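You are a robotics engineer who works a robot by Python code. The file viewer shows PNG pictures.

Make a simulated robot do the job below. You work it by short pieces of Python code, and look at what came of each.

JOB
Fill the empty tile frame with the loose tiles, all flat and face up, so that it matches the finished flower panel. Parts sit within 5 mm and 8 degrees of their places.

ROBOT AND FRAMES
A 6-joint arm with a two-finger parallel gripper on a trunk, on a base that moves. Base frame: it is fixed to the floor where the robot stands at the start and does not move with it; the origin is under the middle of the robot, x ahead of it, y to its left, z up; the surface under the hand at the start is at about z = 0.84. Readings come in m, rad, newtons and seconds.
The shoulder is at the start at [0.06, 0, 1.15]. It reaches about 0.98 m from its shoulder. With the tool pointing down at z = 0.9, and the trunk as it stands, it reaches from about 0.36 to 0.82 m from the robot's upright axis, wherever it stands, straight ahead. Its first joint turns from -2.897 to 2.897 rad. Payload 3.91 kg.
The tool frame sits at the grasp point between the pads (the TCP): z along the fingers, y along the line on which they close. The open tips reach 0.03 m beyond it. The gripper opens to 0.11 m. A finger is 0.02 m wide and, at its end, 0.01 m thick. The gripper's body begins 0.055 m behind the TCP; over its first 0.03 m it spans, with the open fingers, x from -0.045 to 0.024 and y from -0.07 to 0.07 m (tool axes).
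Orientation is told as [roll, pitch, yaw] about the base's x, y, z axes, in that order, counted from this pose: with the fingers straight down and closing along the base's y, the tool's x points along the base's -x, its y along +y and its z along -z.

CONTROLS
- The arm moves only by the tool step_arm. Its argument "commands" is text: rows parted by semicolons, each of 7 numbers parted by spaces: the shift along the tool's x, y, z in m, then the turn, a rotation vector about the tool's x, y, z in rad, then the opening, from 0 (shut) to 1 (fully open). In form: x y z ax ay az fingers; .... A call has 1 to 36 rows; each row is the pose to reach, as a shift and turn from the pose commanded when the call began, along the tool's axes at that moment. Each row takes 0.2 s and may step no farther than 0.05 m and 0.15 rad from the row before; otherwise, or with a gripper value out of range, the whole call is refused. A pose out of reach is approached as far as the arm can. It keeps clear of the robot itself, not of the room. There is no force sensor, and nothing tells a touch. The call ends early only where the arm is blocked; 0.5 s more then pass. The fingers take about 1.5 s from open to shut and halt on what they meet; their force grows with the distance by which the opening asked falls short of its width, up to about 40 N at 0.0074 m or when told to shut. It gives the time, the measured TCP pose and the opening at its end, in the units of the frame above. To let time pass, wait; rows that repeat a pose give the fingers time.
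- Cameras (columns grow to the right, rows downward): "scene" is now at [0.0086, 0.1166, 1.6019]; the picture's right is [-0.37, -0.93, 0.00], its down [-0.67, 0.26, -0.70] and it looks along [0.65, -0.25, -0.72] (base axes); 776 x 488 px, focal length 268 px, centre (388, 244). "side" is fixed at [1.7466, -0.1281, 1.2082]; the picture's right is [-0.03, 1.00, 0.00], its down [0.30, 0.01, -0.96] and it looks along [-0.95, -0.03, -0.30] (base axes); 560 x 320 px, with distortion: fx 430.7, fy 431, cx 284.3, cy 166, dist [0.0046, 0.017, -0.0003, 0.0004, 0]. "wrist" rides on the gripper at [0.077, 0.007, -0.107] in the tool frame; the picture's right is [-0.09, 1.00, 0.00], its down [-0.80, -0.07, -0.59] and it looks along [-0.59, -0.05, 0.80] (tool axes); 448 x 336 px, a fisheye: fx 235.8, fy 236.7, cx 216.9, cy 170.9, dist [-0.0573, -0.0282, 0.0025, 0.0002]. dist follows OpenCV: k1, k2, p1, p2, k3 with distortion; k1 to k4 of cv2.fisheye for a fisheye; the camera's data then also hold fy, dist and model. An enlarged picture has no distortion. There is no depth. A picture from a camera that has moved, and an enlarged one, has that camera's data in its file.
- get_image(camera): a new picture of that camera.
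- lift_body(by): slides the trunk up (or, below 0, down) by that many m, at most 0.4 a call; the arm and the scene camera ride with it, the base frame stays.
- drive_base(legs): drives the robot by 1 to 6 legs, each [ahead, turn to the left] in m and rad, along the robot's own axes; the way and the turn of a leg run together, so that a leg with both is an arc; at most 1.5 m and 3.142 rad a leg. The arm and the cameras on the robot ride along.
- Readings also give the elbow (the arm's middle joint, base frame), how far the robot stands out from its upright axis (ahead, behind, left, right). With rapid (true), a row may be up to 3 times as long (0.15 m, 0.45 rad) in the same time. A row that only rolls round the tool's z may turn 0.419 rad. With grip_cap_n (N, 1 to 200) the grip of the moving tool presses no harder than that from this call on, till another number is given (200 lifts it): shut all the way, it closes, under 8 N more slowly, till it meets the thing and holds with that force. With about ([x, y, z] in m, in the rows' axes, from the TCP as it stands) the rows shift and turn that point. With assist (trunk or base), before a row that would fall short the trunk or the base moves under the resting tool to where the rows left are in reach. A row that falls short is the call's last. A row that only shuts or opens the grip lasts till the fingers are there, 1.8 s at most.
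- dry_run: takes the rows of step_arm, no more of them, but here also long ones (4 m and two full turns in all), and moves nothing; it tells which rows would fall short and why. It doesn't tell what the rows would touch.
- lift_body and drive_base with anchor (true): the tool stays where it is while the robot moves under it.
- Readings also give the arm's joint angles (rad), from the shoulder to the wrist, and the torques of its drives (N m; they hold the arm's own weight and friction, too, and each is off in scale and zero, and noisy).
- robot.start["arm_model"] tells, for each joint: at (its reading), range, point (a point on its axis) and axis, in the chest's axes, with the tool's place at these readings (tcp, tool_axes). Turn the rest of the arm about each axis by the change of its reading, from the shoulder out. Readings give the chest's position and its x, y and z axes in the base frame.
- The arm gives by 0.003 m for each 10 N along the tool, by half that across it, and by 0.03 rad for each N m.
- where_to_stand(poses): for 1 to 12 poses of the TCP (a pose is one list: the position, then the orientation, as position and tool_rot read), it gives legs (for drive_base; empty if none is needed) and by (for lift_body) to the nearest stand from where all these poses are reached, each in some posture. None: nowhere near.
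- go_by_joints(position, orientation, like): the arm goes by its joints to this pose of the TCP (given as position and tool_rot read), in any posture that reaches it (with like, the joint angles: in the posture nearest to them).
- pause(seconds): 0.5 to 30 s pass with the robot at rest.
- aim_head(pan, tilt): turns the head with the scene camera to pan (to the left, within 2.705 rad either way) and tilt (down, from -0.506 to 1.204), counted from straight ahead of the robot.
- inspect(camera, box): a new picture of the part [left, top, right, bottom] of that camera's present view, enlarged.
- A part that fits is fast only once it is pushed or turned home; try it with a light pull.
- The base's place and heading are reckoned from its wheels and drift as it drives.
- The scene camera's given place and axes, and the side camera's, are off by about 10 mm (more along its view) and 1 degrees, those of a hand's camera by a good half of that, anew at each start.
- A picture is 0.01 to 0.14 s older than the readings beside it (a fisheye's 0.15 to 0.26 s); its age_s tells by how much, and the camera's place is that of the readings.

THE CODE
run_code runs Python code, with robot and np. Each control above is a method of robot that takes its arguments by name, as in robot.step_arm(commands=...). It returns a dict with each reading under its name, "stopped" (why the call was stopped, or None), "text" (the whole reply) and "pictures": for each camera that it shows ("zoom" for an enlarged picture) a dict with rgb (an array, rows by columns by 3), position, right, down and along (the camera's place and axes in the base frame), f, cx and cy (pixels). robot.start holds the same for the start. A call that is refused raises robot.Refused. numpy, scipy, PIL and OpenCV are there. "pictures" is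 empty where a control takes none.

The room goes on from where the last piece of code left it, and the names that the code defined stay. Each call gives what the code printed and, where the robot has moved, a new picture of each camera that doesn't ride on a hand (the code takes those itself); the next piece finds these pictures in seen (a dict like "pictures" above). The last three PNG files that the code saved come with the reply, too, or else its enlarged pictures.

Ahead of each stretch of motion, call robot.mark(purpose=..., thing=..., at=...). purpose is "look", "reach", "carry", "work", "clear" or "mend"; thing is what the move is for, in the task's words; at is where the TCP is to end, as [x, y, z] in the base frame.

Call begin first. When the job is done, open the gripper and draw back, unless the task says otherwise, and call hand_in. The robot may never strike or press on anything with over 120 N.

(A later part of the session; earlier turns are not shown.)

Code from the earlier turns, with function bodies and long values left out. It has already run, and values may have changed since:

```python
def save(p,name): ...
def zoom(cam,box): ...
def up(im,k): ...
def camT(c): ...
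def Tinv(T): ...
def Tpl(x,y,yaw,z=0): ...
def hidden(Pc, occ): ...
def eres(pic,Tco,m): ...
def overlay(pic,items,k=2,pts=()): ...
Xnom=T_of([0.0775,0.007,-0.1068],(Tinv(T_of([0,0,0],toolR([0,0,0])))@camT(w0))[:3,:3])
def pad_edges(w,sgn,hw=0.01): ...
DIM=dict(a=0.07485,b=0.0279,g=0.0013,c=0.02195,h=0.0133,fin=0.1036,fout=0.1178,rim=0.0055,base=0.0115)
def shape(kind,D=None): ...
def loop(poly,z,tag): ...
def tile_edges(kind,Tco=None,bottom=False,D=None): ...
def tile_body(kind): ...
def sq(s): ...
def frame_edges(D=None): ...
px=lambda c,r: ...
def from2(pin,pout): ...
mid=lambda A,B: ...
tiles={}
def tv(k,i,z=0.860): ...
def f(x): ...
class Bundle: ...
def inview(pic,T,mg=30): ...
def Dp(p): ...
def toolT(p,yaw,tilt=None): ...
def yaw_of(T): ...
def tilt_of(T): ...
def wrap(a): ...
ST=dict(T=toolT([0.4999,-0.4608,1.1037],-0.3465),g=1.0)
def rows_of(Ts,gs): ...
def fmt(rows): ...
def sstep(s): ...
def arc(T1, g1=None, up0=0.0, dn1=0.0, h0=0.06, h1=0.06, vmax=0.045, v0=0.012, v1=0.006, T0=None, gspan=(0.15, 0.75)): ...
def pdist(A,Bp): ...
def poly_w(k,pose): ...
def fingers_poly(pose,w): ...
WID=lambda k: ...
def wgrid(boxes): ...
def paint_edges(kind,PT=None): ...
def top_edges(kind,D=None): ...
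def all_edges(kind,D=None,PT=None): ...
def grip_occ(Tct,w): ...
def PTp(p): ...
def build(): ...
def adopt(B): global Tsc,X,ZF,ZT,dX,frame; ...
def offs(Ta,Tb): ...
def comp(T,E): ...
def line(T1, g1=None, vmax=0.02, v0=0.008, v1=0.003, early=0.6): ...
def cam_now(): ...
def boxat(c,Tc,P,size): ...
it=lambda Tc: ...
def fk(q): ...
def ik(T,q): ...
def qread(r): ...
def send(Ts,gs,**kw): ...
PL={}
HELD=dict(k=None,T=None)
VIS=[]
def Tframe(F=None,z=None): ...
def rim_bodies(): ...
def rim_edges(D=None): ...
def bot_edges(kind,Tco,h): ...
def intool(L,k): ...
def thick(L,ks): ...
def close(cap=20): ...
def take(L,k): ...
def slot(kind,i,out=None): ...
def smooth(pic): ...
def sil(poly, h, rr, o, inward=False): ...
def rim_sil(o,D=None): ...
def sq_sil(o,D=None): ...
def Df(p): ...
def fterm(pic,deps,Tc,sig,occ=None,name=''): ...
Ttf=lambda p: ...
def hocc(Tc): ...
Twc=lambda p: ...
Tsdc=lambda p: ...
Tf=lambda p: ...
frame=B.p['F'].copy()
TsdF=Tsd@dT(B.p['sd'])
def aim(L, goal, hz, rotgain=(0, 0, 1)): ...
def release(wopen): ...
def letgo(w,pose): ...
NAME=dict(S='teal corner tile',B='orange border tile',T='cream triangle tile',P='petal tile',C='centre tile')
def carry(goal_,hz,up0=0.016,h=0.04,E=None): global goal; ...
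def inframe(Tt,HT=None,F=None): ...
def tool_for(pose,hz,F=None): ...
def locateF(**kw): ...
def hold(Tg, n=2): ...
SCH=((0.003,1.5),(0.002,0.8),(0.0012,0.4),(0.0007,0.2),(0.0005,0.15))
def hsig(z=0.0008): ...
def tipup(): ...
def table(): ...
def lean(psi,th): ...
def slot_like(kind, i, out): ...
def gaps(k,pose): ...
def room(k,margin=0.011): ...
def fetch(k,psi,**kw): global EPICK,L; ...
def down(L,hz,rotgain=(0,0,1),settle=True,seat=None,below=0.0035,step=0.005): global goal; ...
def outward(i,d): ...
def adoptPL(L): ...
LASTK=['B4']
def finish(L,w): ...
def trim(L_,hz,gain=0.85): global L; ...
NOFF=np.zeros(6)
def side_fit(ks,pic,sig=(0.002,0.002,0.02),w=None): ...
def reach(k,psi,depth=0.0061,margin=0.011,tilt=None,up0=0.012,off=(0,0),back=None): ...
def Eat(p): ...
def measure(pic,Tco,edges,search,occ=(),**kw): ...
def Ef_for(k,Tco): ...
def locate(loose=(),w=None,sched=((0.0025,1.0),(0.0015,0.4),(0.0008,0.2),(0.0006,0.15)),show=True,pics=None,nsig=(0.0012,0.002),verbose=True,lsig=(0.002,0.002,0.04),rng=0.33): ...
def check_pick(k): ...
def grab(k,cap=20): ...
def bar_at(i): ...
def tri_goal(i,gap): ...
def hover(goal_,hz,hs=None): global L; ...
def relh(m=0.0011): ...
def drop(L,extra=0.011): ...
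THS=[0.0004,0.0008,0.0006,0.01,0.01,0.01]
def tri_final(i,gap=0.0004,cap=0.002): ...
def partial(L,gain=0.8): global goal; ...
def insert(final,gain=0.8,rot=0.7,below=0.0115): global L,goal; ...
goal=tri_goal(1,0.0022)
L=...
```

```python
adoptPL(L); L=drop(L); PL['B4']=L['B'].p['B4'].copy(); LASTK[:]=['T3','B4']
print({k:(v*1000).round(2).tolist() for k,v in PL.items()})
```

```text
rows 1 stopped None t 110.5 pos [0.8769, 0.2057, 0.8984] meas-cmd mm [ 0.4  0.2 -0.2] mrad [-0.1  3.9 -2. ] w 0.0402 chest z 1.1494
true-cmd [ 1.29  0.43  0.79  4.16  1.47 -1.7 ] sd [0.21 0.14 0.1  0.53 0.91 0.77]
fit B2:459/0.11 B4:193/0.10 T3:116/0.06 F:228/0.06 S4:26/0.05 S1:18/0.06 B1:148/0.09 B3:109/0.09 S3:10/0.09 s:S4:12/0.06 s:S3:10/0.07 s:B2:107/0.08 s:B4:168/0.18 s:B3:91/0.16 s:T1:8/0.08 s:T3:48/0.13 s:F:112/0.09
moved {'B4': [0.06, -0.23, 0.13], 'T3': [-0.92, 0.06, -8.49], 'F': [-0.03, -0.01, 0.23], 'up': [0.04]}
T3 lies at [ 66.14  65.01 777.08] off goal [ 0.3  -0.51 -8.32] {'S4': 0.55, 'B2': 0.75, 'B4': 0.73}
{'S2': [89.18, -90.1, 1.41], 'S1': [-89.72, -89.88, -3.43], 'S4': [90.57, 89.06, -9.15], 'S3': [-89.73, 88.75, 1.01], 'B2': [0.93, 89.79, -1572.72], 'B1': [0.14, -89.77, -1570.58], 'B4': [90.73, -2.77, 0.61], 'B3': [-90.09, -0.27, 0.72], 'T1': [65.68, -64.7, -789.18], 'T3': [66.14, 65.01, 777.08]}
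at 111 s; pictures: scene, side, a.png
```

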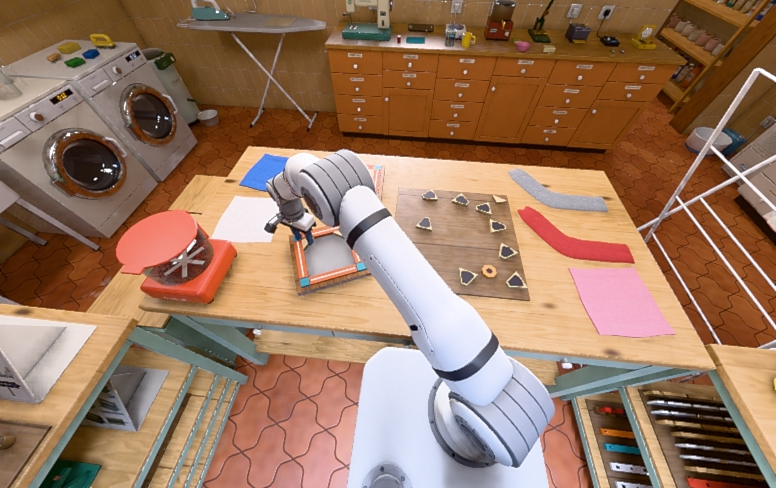

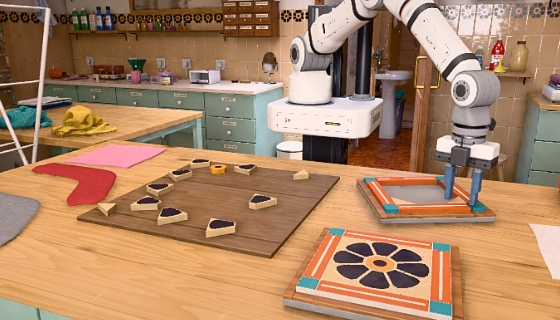

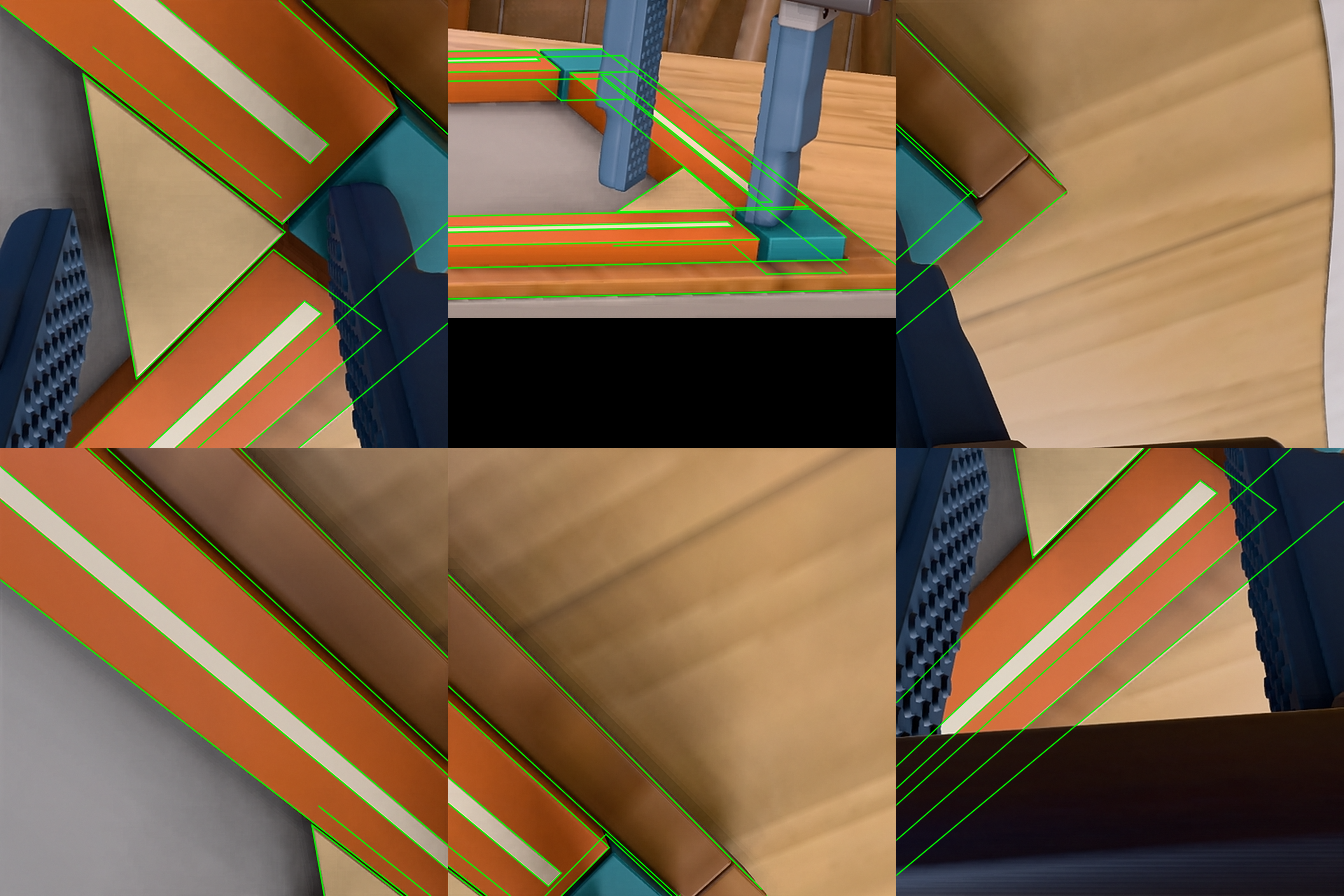

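```python
EPLACE=np.array([0.0003,-0.0001,-0.0004,0.002,-0.001,-0.001])
if fetch('T4',tiles['T4'][2]-np.pi/2):
    hover(tri_goal(3,0.0022),0.0168,hs=THS)
```

```text
room [(110.9, 'P6'), (160.5, 'P6')]
rows 14 stopped None t 113.7 pos [0.666, -0.1217, 0.8833] meas-cmd mm [-2.   0.8 -1.3] mrad [-1.6  1.6  3.2] w 0.0402 chest z 1.1494
before closing: tile in tool [-1.4 -1.9 27. ] n 146 med 0.05 moved [0.1 0.4 3.1]
rows 1 stopped None t 114.7 pos [0.6678, -0.1213, 0.8845] meas-cmd mm [-0.2  1.2 -0.1] mrad [-1.6  1.6  3.2] w 0.0287 chest z 1.1494
true-cmd [ 0.66  1.84  0.2  -0.29 -1.37  1.08] sd [0.41 0.36 0.25 1.03 1.48 1.68]
fit T4:122/0.05 P6:153/0.06 C:41/0.03 moved {'T4': [0.99, 1.8, 6.76]}
in tool [-1.96  0.03 24.41] yaw in tool 1.5661
yaw -0.49 -> 0.86
rows 17 stopped None t 118.6 pos [0.7443, 0.1933, 0.9076] meas-cmd mm [-0.9  0.8 -0.3] mrad [ 2.7  2.9 -2.8] w 0.0287 chest z 1.1493
true-cmd [ 0.53 -0.66 -1.74  4.85  4.27 -3.79] sd [0.18 0.19 0.1  0.59 0.9  0.75]
fit B2:125/0.14 B3:472/0.09 F:307/0.07 T4:122/0.04 S3:9/0.25 S2:26/0.14 B1:470/0.20 B4:167/0.10 T1:130/0.09 S1:13/0.20 s:S2:4/0.11 s:S4:12/0.23 s:S3:12/0.10 s:B2:191/0.07 s:B1:18/0.88 s:B4:214/0.16 s:B3:103/0.16 s:T1:48/0.10 s:T3:48/0.02 s:F:133/0.17 s:T4:47/0.13
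moved {'B4': [-0.26, 0.55, -1.79], 'T1': [-0.2, 0.02, 1.51], 'T3': [0.24, 0.05, 0.98], 'F': [-0.03, -0.07, -0.03], 'up': [-0.18]}
held change [-0.12  0.28  0.32  5.27  3.12 -5.02] hz 15.96 tilt [2.7 6.6] OFF GOAL [-0.02 -0.72 -7.77]
gaps now {'S3': 1.93, 'B2': 2.85, 'B3': 2.15} at goal {'S3': 1.79, 'B2': 2.11, 'B3': 2.41} tipup 7.4
at 119 s; pictures: scene, side, b.png, a.png
```

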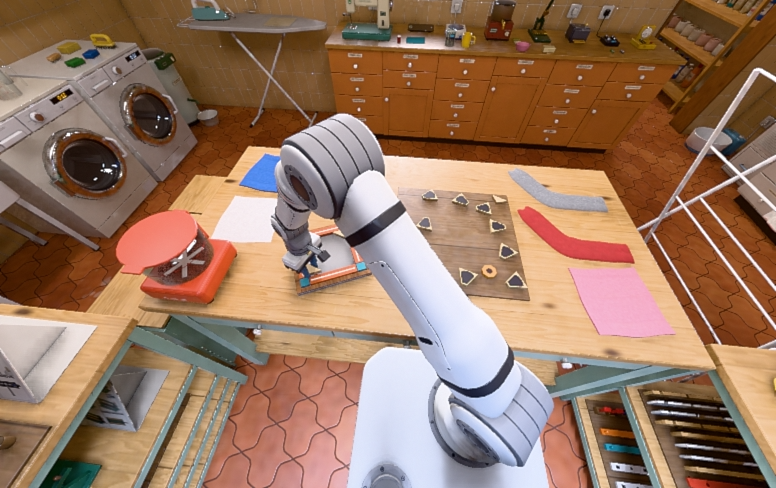

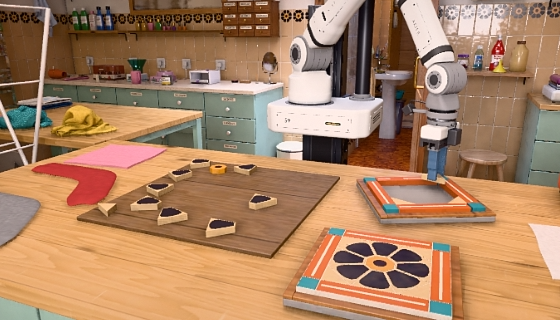

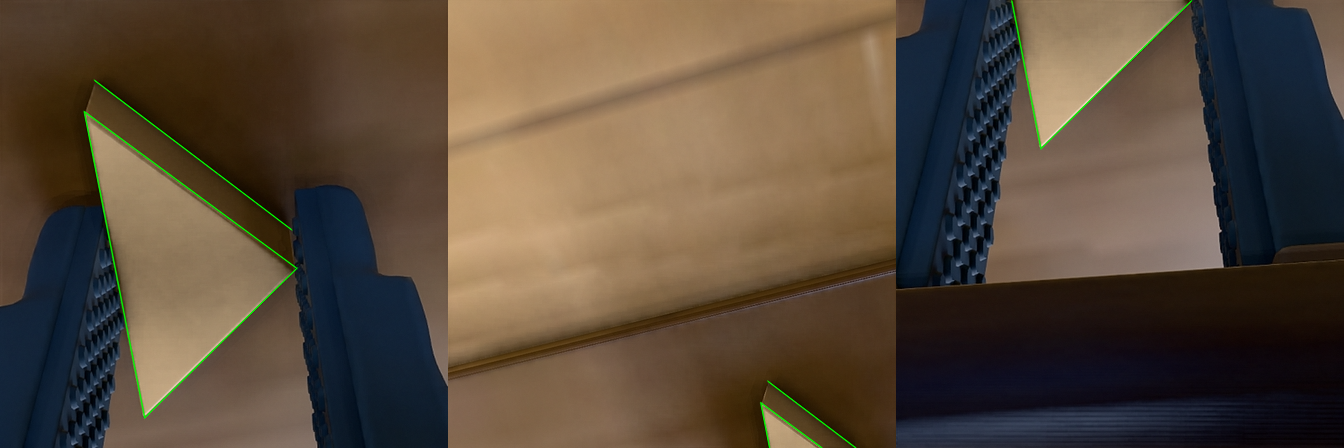

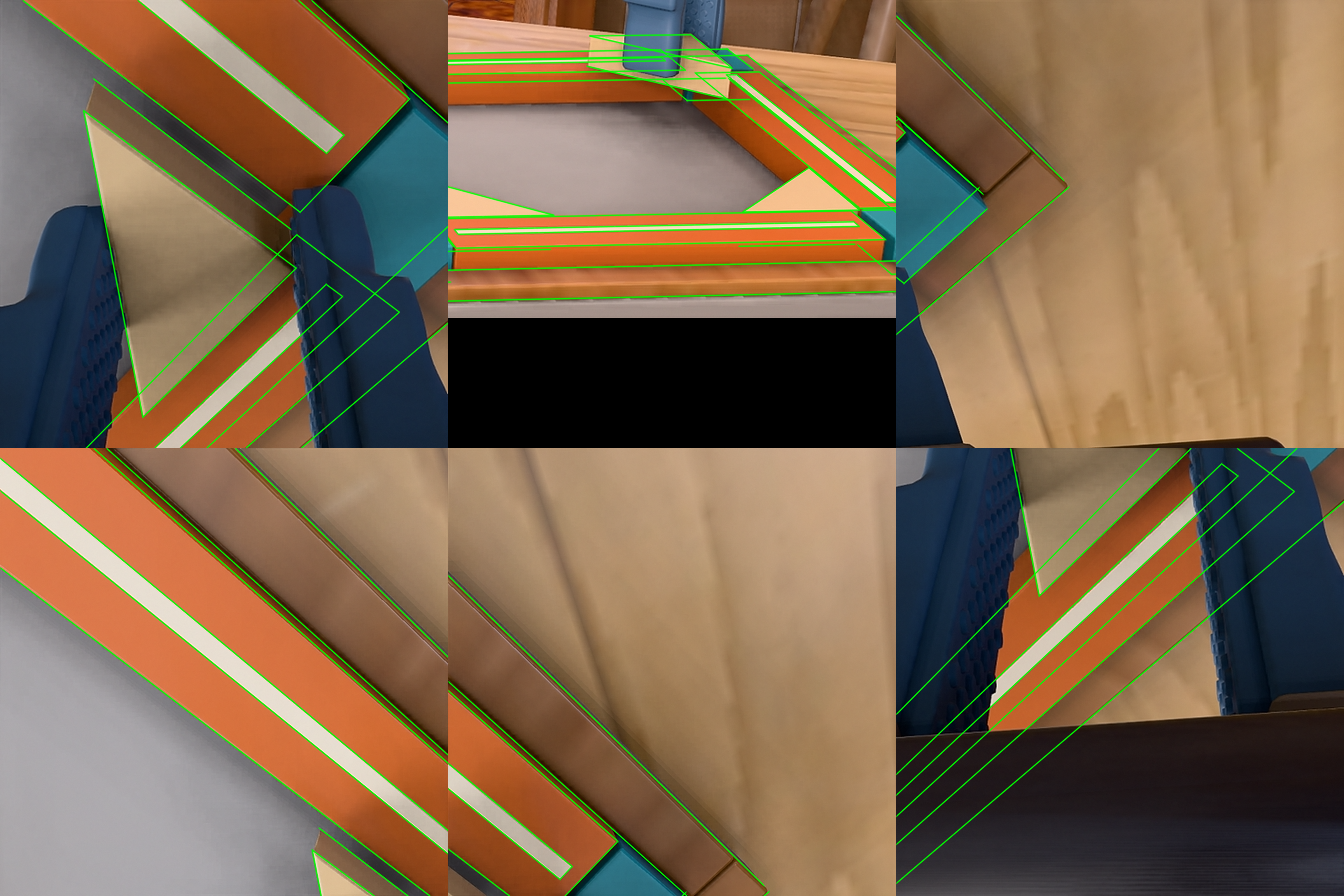

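```python
def frame_check(boxes=([350,180,443,233],[410,180,503,233])):
    B=Bundle(); B.add('F',frame,[0.003,0.003,0.02]); Tt=camT(cam_now())@Tinv(Xnom); ps=[zoom('side',b) for b in boxes]
    Tf=lambda p:Tinv(TsdF)@Tframe(p['F']); E=rim_sil(Tinv(Tf(B.p))[:3,3])
    occ=lambda p:grip_occ(Tinv(TsdF)@Tt,ST['r']['width'])+[(Tf(p)@Tpl(*v,DIM['up']),tile_body(k[0]),0.001) for k,v in PL.items()]
    for z_ in ps: B.term(z_,['F'],Tf,lambda p:E,occ=occ,sig=0.3,name='F',step=0.003,trim=0.003)
    B.run(((0.0015,0.8),(0.001,0.3),(0.0006,0.15))); B.report(); print('frame shift',((B.p['F']-frame)*1000).round(2),B.sd['F']*1000); return B,ps
Bf,ps=frame_check(); save(np.vstack([Bf.show(z_,2) for z_ in ps]),'a.png')
```

```text
F 125 med 0.04 {0: -0.2, 4: 0.09, 7: -0.01}
F 125 med 0.06 {0: -0.31, 4: 0.08, 5: -0.02}
frame shift [-0.05 -0.06 -0.08] [0.1919 0.1206 1.5729]
at 119 s; pictures: a.png
```

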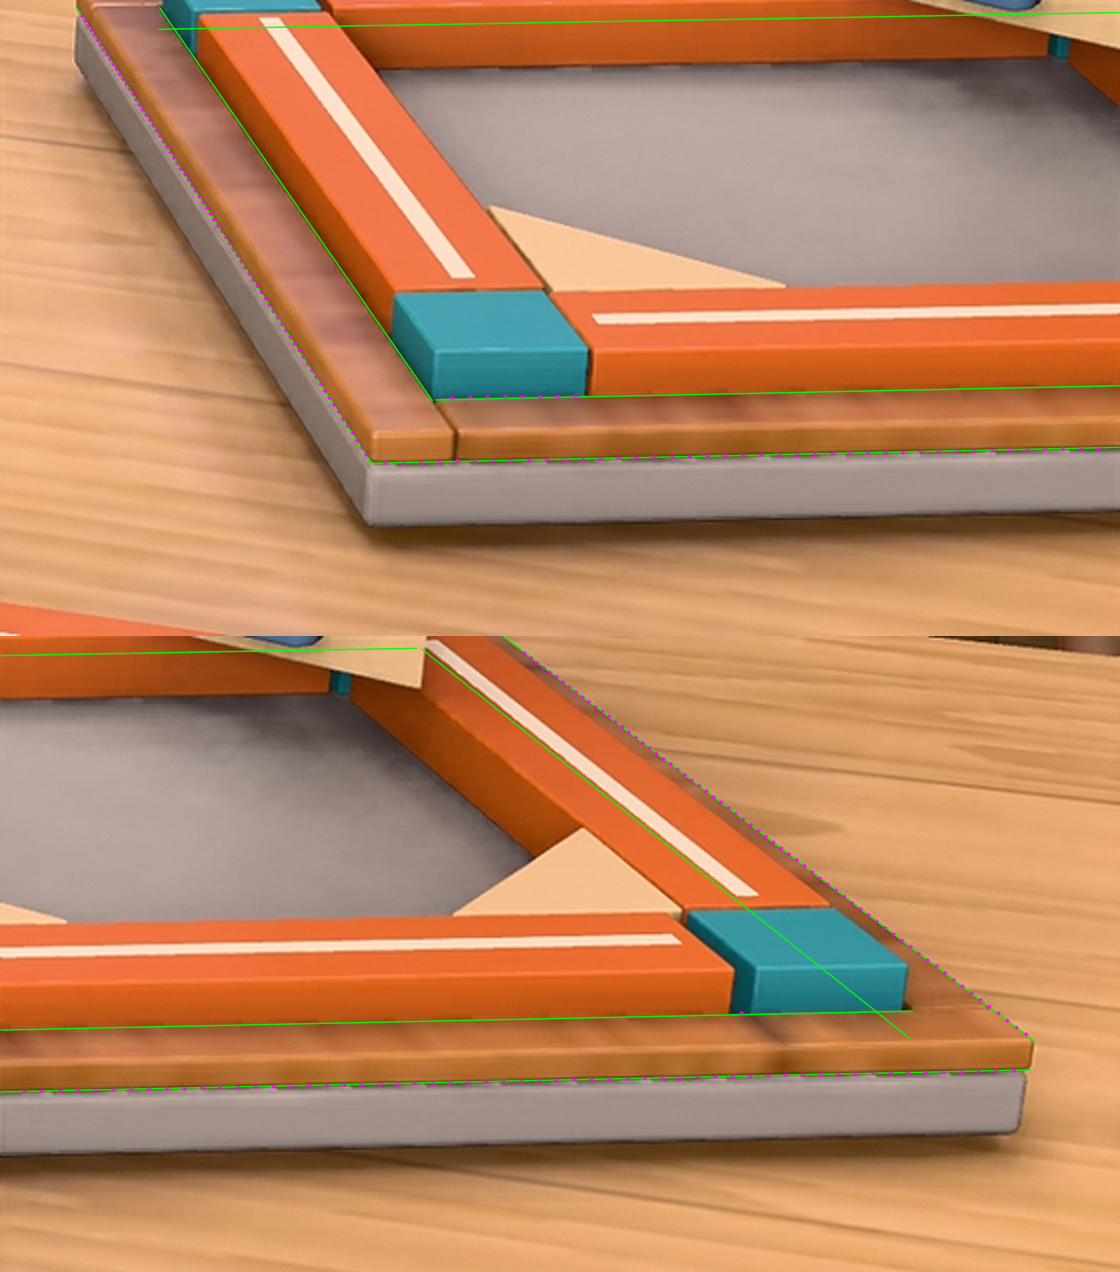

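```python
goal=tri_goal(3,0.0022)
if insert(tri_final(3,0.0005)) and np.abs(L['pose']-goal)[:2].max()<0.0013: adoptPL(L); L=drop(L)
```

```text
rows 6 stopped None t 119.8 pos [0.7433, 0.1947, 0.899] meas-cmd mm [-0.1  0.1  0.3] mrad [4.2 1.7 0.7] w 0.0287 chest z 1.1493
true-cmd [ 0.72 -1.07 -0.49  5.06  4.41 -0.09] sd [0.18 0.19 0.11 0.61 0.89 0.76]
fit B2:109/0.14 B3:458/0.08 F:200/0.07 T4:92/0.02 S3:8/0.06 S2:26/0.13 B1:460/0.18 B4:148/0.14 T1:125/0.07 S1:11/0.07 s:S2:5/0.09 s:S4:12/0.20 s:S3:10/0.12 s:B2:197/0.10 s:B1:18/0.86 s:B4:214/0.15 s:B3:107/0.13 s:T1:48/0.10 s:T3:48/0.02 s:F:133/0.15 s:T4:47/0.13
moved {'S3': [0.08, 0.21, 0.28], 'B2': [0.14, -0.06, -1.13], 'B3': [-0.02, -0.04, 0.17], 'F': [-0.04, -0.05, 0.02], 'up': [-0.15]}
held change [ 0.02 -0.02 -0.    1.25 -0.41 -0.32] hz 7.92 tilt [3.4 7.7] OFF GOAL [ 0.2  -0.53  1.  ]
gaps {'S3': 0.31, 'B2': 1.0, 'B3': 0.97}
rows 1 stopped None t 120.6 pos [0.7434, 0.1947, 0.8989] meas-cmd mm [-0.   0.1  0.2] mrad [4.2 1.7 0.7] w 0.0404 chest z 1.1494
true-cmd [ 1.1  -1.19 -0.41  6.17  4.41 -0.4 ] sd [0.17 0.18 0.1  0.55 0.85 0.72]
fit B2:196/0.11 B3:461/0.08 T4:114/0.08 F:205/0.08 S2:26/0.09 B1:460/0.19 B4:148/0.15 T1:125/0.06 S1:10/0.04 s:S2:5/0.12 s:S4:12/0.18 s:S3:8/0.06 s:B2:214/0.12 s:B1:18/0.88 s:B4:214/0.15 s:B3:122/0.14 s:T1:48/0.08 s:T3:48/0.02 s:T4:50/0.12 s:F:133/0.13
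moved {'T4': [-0.22, 0.25, 0.15], 'F': [-0.05, -0.06, 0.18], 'up': [-0.14]}
T4 lies at [ -65.89   65.28 2357.34] off goal [-0.02 -0.28  1.14] {'S3': 0.18, 'B2': 0.72, 'B3': 0.78}
at 121 s; pictures: scene, side, a.png
```

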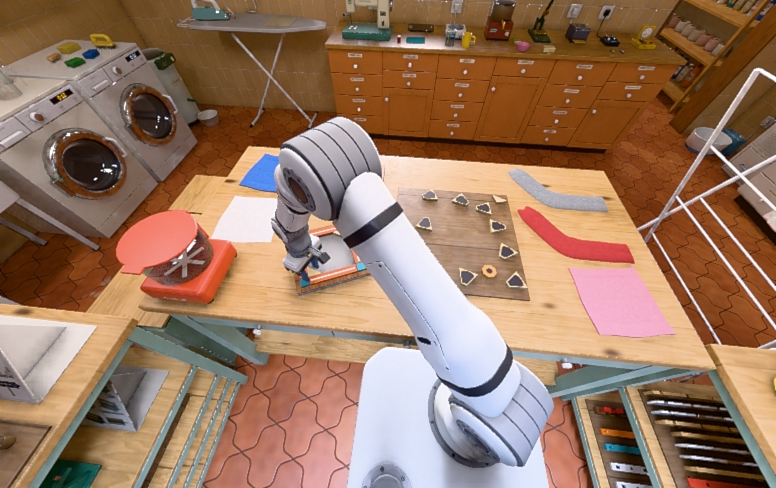

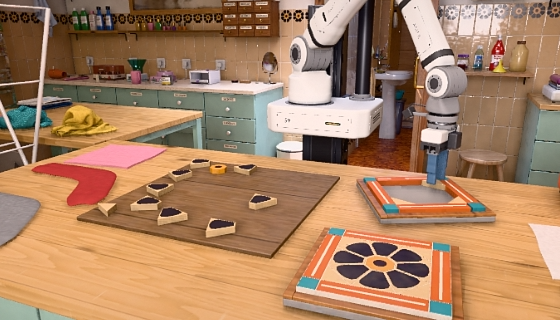

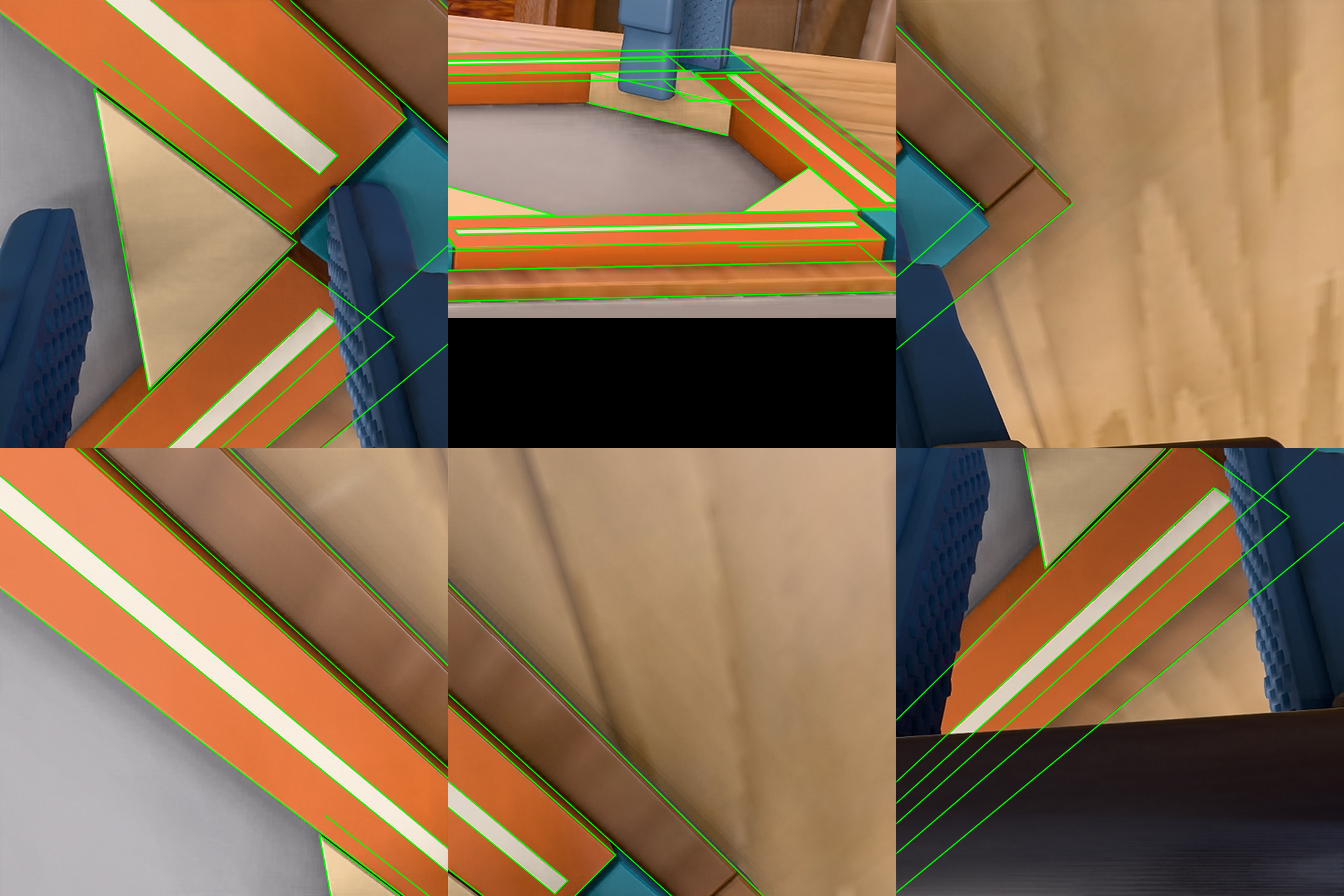

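```python
if fetch('T2',tiles['T2'][2]-np.pi/2,tilt=lean(-0.61,0.015)):
    hover(tri_goal(-3,0.0022),0.0168,hs=THS)
```

```text
room [(16.2, 'P3'), (54.9, 'P3')]
rows 22 stopped None t 125.5 pos [0.904, -0.5384, 0.8875] meas-cmd mm [ 0.2 -0.7  1.6] mrad [-1.5  2.3  5.4] w 0.0407 chest z 1.1494
before closing: tile in tool [-0.9  0.  26.3] n 147 med 0.03 moved [ 0.4 -0.1 -1.1]
rows 1 stopped None t 126.6 pos [0.9032, -0.5388, 0.8856] meas-cmd mm [-0.6 -1.1 -0.3] mrad [ 0.8  4.3 -1.6] w 0.0286 chest z 1.1493
true-cmd [ 0.84 -1.53  0.08 -1.    2.32 -0.67] sd [0.27 0.22 0.19 1.18 1.26 1.61]
fit T2:121/0.02 P3:132/0.05 P4:167/0.11 moved {'T2': [0.44, 0.16, 0.92]}
in tool [-1.42 -0.14 25.55] yaw in tool 1.5702
yaw 0.72 -> 2.43
rows 21 stopped None t 130.9 pos [0.7562, 0.0663, 0.9089] meas-cmd mm [-1.   0.9 -0.2] mrad [4.1 0.8 2.2] w 0.0286 chest z 1.1494
true-cmd [ 1.61 -0.7  -0.29  4.06  4.87  0.26] sd [0.19 0.15 0.1  0.51 0.84 0.69]
fit B1:474/0.05 B3:138/0.09 F:399/0.10 T2:123/0.02 S1:9/0.25 T1:75/0.03 S4:32/0.07 B2:187/0.11 B4:465/0.12 T3:140/0.05 s:S2:9/0.02 s:S1:17/0.12 s:S3:2/0.06 s:B1:214/0.10 s:B4:119/0.13 s:B3:150/0.12 s:T1:48/0.10 s:T4:40/0.10 s:F:145/0.04 s:T2:59/0.14
moved {'S1': [-0.22, 0.02, -0.32], 'B3': [0.26, 0.07, 0.52], 'T1': [0.17, -0.24, -0.47], 'T3': [-0.29, -0.07, -0.96], 'T4': [0.04, -0.58, 1.18], 'F': [-0.07, -0.02, -0.3], 'up': [-0.12]}
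held change [ 0.02  0.23  0.04  6.92  9.29 -1.5 ] hz 17.07 tilt [-7.   1.1] OFF GOAL [ 1.34 -0.81  0.06]
gaps now {'S1': 2.98, 'B1': 1.23, 'B3': 3.24} at goal {'S1': 2.49, 'B1': 2.04, 'B3': 1.9} tipup 8.8
at 131 s; pictures: scene, side, b.png, a.png
```

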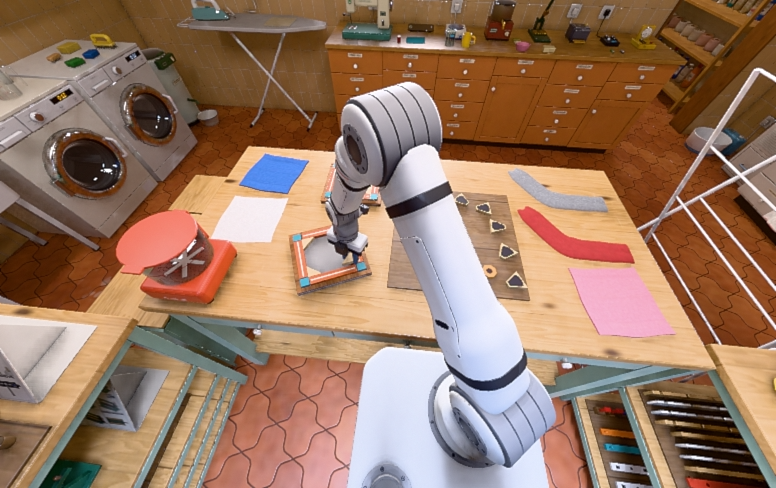

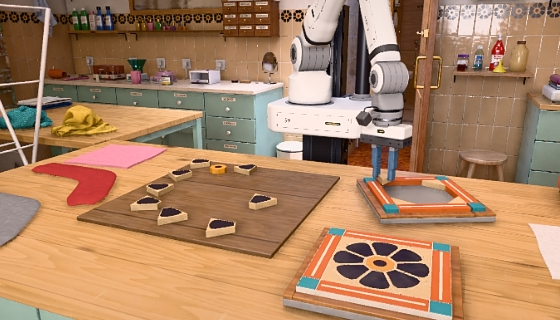

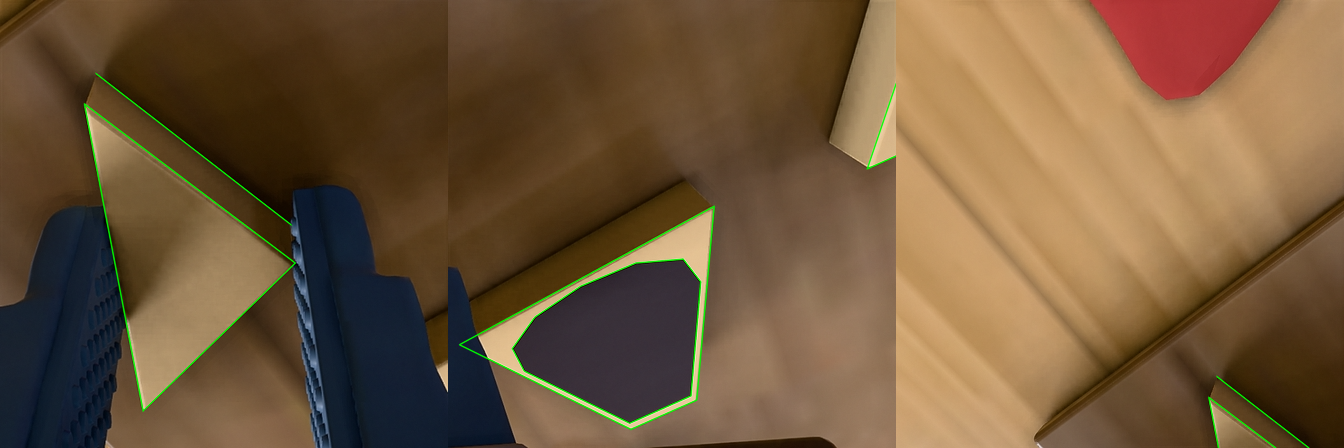

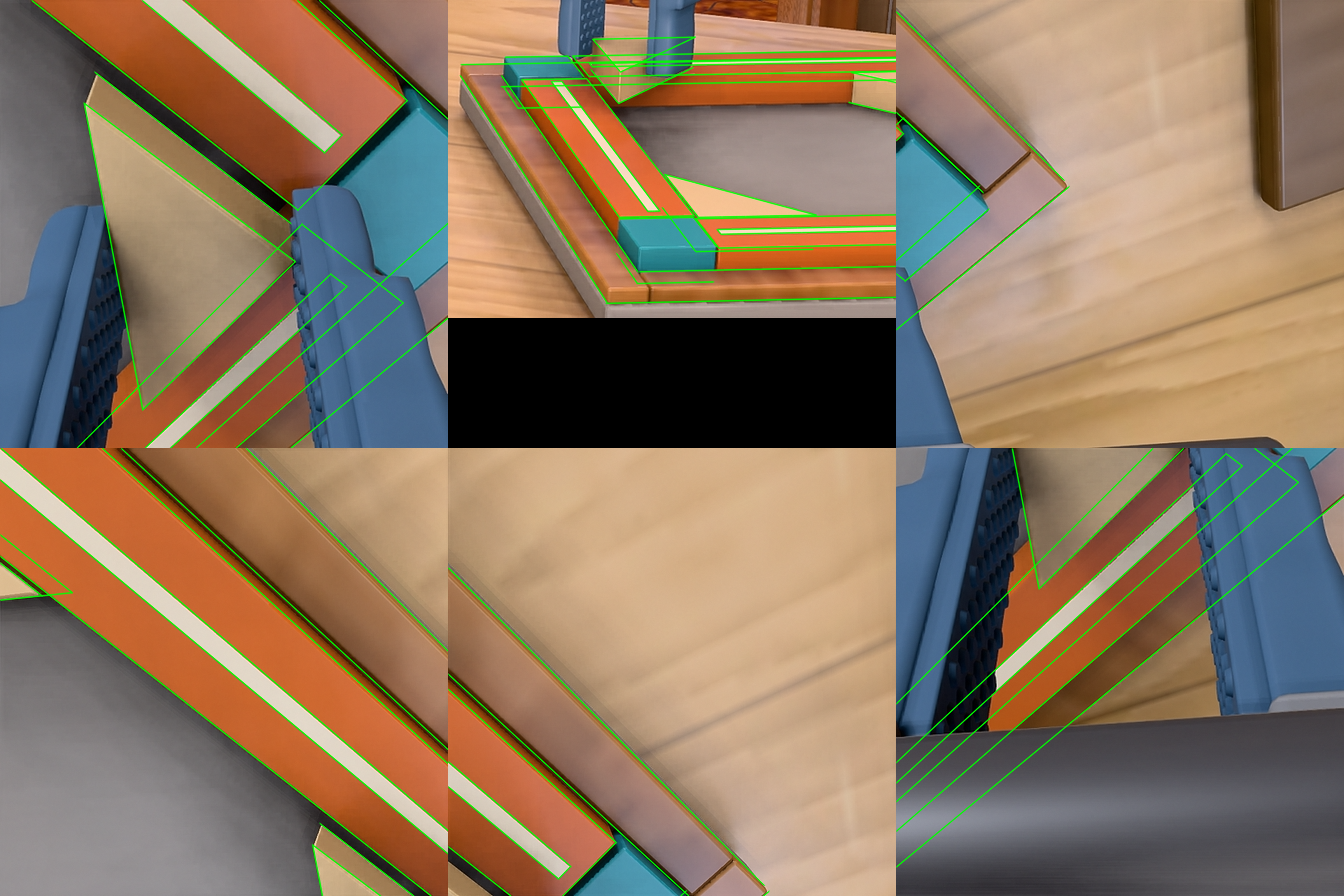

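```python
goal=tri_goal(-3,0.0022)
_relh=relh
def relh(m=0.0011): return _relh(m)+0.0003
ok=insert(tri_final(-3,0.0005)); relh=_relh
if ok and np.abs(L['pose']-goal)[:2].max()<0.0013: adoptPL(L); L=drop(L)
```

```text
rows 7 stopped None t 132.4 pos [0.7548, 0.0652, 0.8993] meas-cmd mm [0.1 0.9 1.7] mrad [ 2.8 -0.7  2.3] w 0.0286 chest z 1.1494
true-cmd [ 1.49 -0.81  1.36  1.27 -0.16 -2.19] sd [0.21 0.16 0.16 0.67 1.05 0.79]
fit B1:445/0.09 B3:6/0.51 F:282/0.11 T2:96/0.04 S4:28/0.04 B2:154/0.10 B4:449/0.11 T3:131/0.07 T1:67/0.05 s:S1:6/0.06 s:S3:3/0.08 s:B1:214/0.13 s:B4:119/0.13 s:B3:142/0.18 s:T1:48/0.04 s:T4:40/0.09 s:F:140/0.04 s:T2:29/0.11
moved {'S1': [0.07, -0.0, 0.18], 'B1': [1.9, -0.15, -0.59], 'B3': [1.24, 0.11, 18.61], 'T1': [-0.21, -0.05, -0.29], 'T3': [-0.22, -0.05, -0.37], 'F': [-0.11, -0.04, 0.29], 'up': [-0.08]}
held change [ 0.02 -3.1  -0.11 -7.41  0.21  1.83] hz 7.07 tilt [-8.4 -0.6] OFF GOAL [-1.99  1.86 -1.15]
gaps {'S1': 2.81, 'B1': 2.37, 'B3': -1.5}
at 133 s; pictures: scene, side, a.png
```

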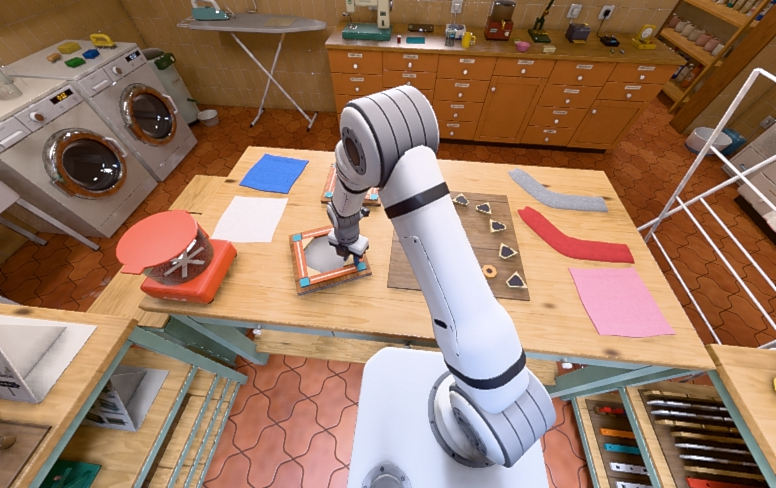

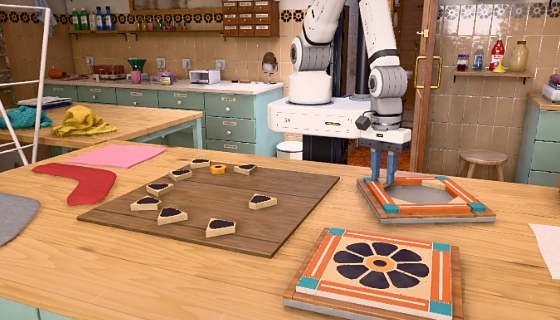

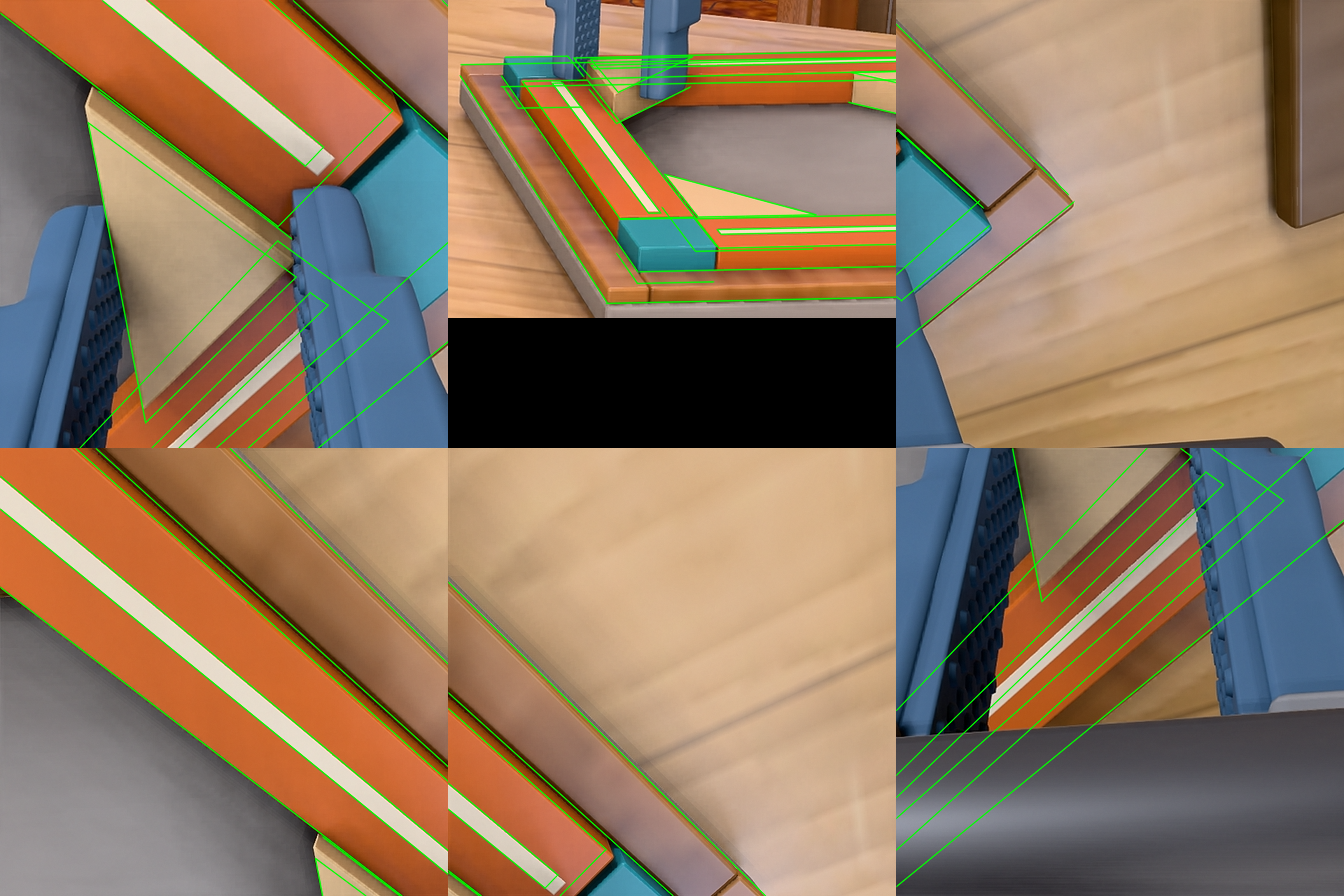

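```python
VIS.pop()
_lf2=locateF
_brun=Bundle.run
def run2(s,sched):
    hk=HELD['k']
    if 'H' in s.p and 'F' in s.p and hk:
        for t in s.terms:
            if t['name']==hk: t['sf']=0.5
    # first bring the hand's pose in with the tiles kept where they are
    if 'F' in s.p and 'n' in s.p and 'up' in s.p:
        keep={k:s.sig[k].copy() for k in s.sig if k!='n'}
        for k in keep: s.sig[k]=np.minimum(s.sig[k],np.where(np.arange(len(keep[k]))<2,0.0001,0.002) if len(keep[k])==3 else keep[k]*0.3)
        _brun(s,((0.003,1.5),(0.002,0.7),(0.0012,0.4))); s.sig.update(keep); sched=[q for q in sched if q[0]<=0.002]
    _brun(s,sched)
Bundle.run=run2
def locateF(**kw):
    global NOFF
    c=kw['reuse']['c'] if kw.get('reuse') else cam_now(); Tt0=camT(c)@Tinv(Xnom)
    prev=VIS[-1] if VIS and VIS[-1]['where']=='F' else None
    E=offs(prev['T'],prev['cmd'])[:3]*0.7 if prev else EPLACE[:3]
    p=0.35*(Tt0[:3,3]+[0.001,-0.0003,-0.0003])+0.65*(ST['T'][:3,3]+E); NOFF=np.r_[Tt0[:3,:3].T@(p-Tt0[:3,3]),0,0,0]
    return _lf2(**kw)
Lr=locateF(reuse=L,heldsig=hsig(0.0004),loose=['B1','B3','S1'],lsig=(0.0005,0.0005,0.008)); print('gaps',gaps(HELD['k'],Lr['pose']))
```

```text
true-cmd [ 2.38 -0.89  1.19  3.46  3.06  0.26] sd [0.2  0.15 0.1  0.52 0.87 0.73]
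fit B1:425/0.04 B3:113/0.11 T2:92/0.04 S1:8/0.02 F:270/0.03 S4:28/0.04 B2:160/0.08 B4:456/0.12 T3:131/0.07 T1:67/0.02 s:S2:9/0.03 s:S1:6/0.07 s:S3:2/0.09 s:B1:198/0.09 s:B4:119/0.16 s:B3:148/0.11 s:T1:48/0.14 s:T4:40/0.10 s:F:141/0.02 s:T2:36/0.07
moved {'S1': [-0.16, 0.0, -0.45], 'B1': [0.06, -0.19, 1.41], 'B3': [0.07, 0.09, -0.93], 'F': [-0.06, -0.03, 0.16], 'up': [-0.12]}
held change [ 0.04  0.14  0.3  -2.35 -0.83  0.61] hz 7.38 tilt [-6.9  0.5] OFF GOAL [ 1.04 -0.56  0.18]
gaps {'S1': 1.28, 'B1': -0.05, 'B3': 1.55}
at 133 s; pictures: a.png
```

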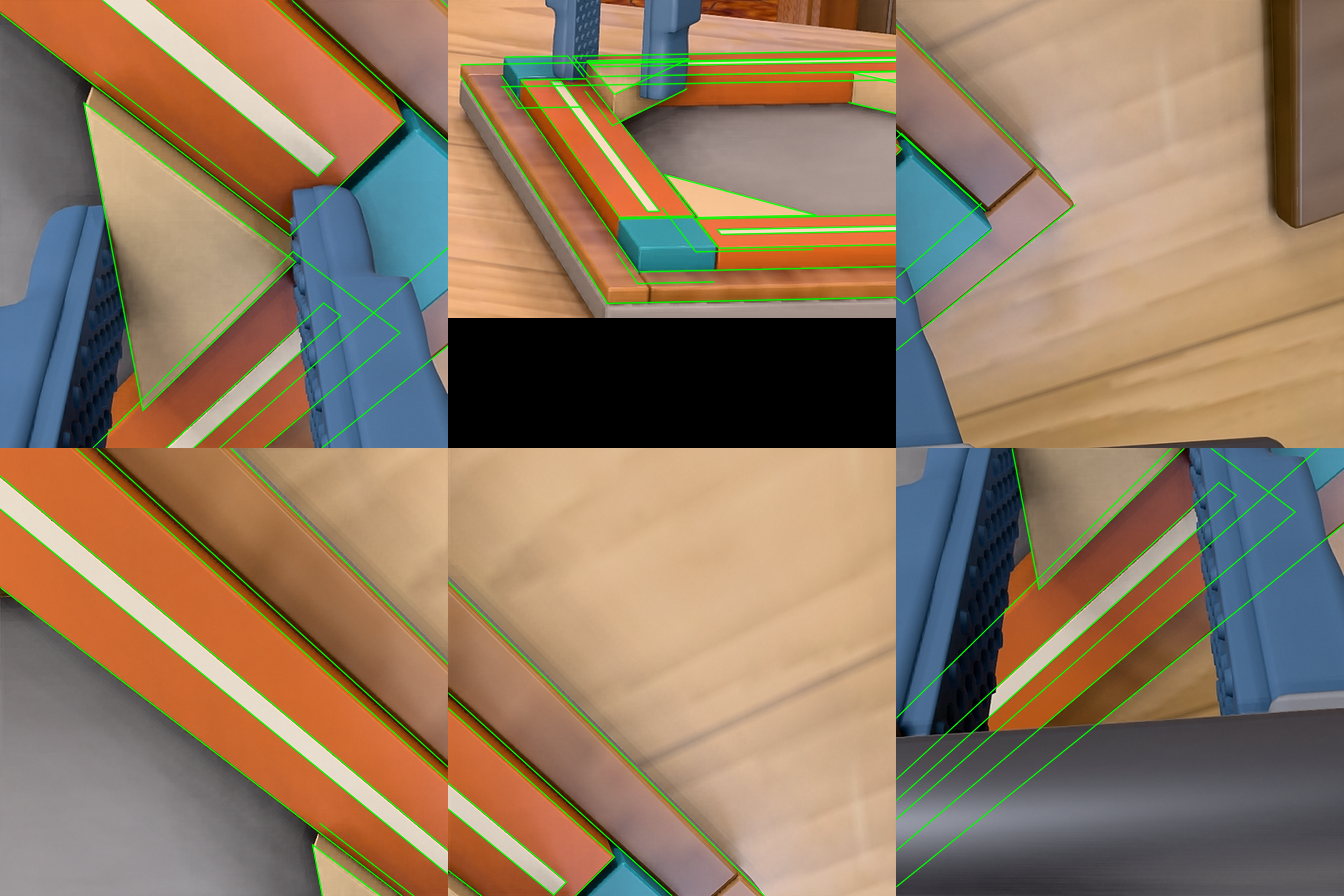

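```python
L=Lr; VIS.append(L); adoptPL(L); L=drop(L)
print({k:(v*1000).round(2).tolist() for k,v in PL.items()})
```

```text
rows 1 stopped None t 133.3 pos [0.7552, 0.0657, 0.8994] meas-cmd mm [0.5 1.4 1.8] mrad [ 2.8 -0.7  2.3] w 0.0403 chest z 1.1494
true-cmd [ 2.82 -0.29  1.26  2.18  2.99  0.39] sd [0.19 0.15 0.1  0.49 0.82 0.7 ]
fit B1:463/0.07 B3:197/0.11 T2:113/0.04 S1:5/0.08 F:254/0.03 S4:28/0.03 B2:159/0.06 B4:455/0.11 T3:131/0.06 T1:67/0.03 s:S2:9/0.03 s:S1:7/0.07 s:S3:2/0.14 s:B1:214/0.11 s:B4:119/0.14 s:B3:173/0.13 s:T1:48/0.11 s:T4:40/0.10 s:T2:47/0.10 s:F:141/0.03
moved {'T2': [0.52, 0.34, 1.85], 'F': [-0.07, -0.03, 0.1], 'up': [-0.09]}
T2 lies at [  -64.1    -65.49 -2354.17] off goal [ 1.56 -0.22  2.03] {'S1': 1.98, 'B1': 0.56, 'B3': 2.04}
{'S2': [89.19, -90.27, 1.28], 'S1': [-89.83, -89.87, -4.69], 'S4': [90.27, 89.17, -9.24], 'S3': [-89.65, 89.15, 1.03], 'B2': [0.97, 89.74, -1573.91], 'B1': [0.24, -89.76, -1570.56], 'B4': [90.52, -2.42, 0.07], 'B3': [-89.96, -0.19, 1.21], 'T1': [65.61, -65.0, -787.5], 'T3': [66.08, 64.93, 777.85], 'T4': [-65.87, 64.68, 2358.54], 'T2': [-64.1, -65.49, -2354.17]}
at 133 s; pictures: scene, side, a.png
```

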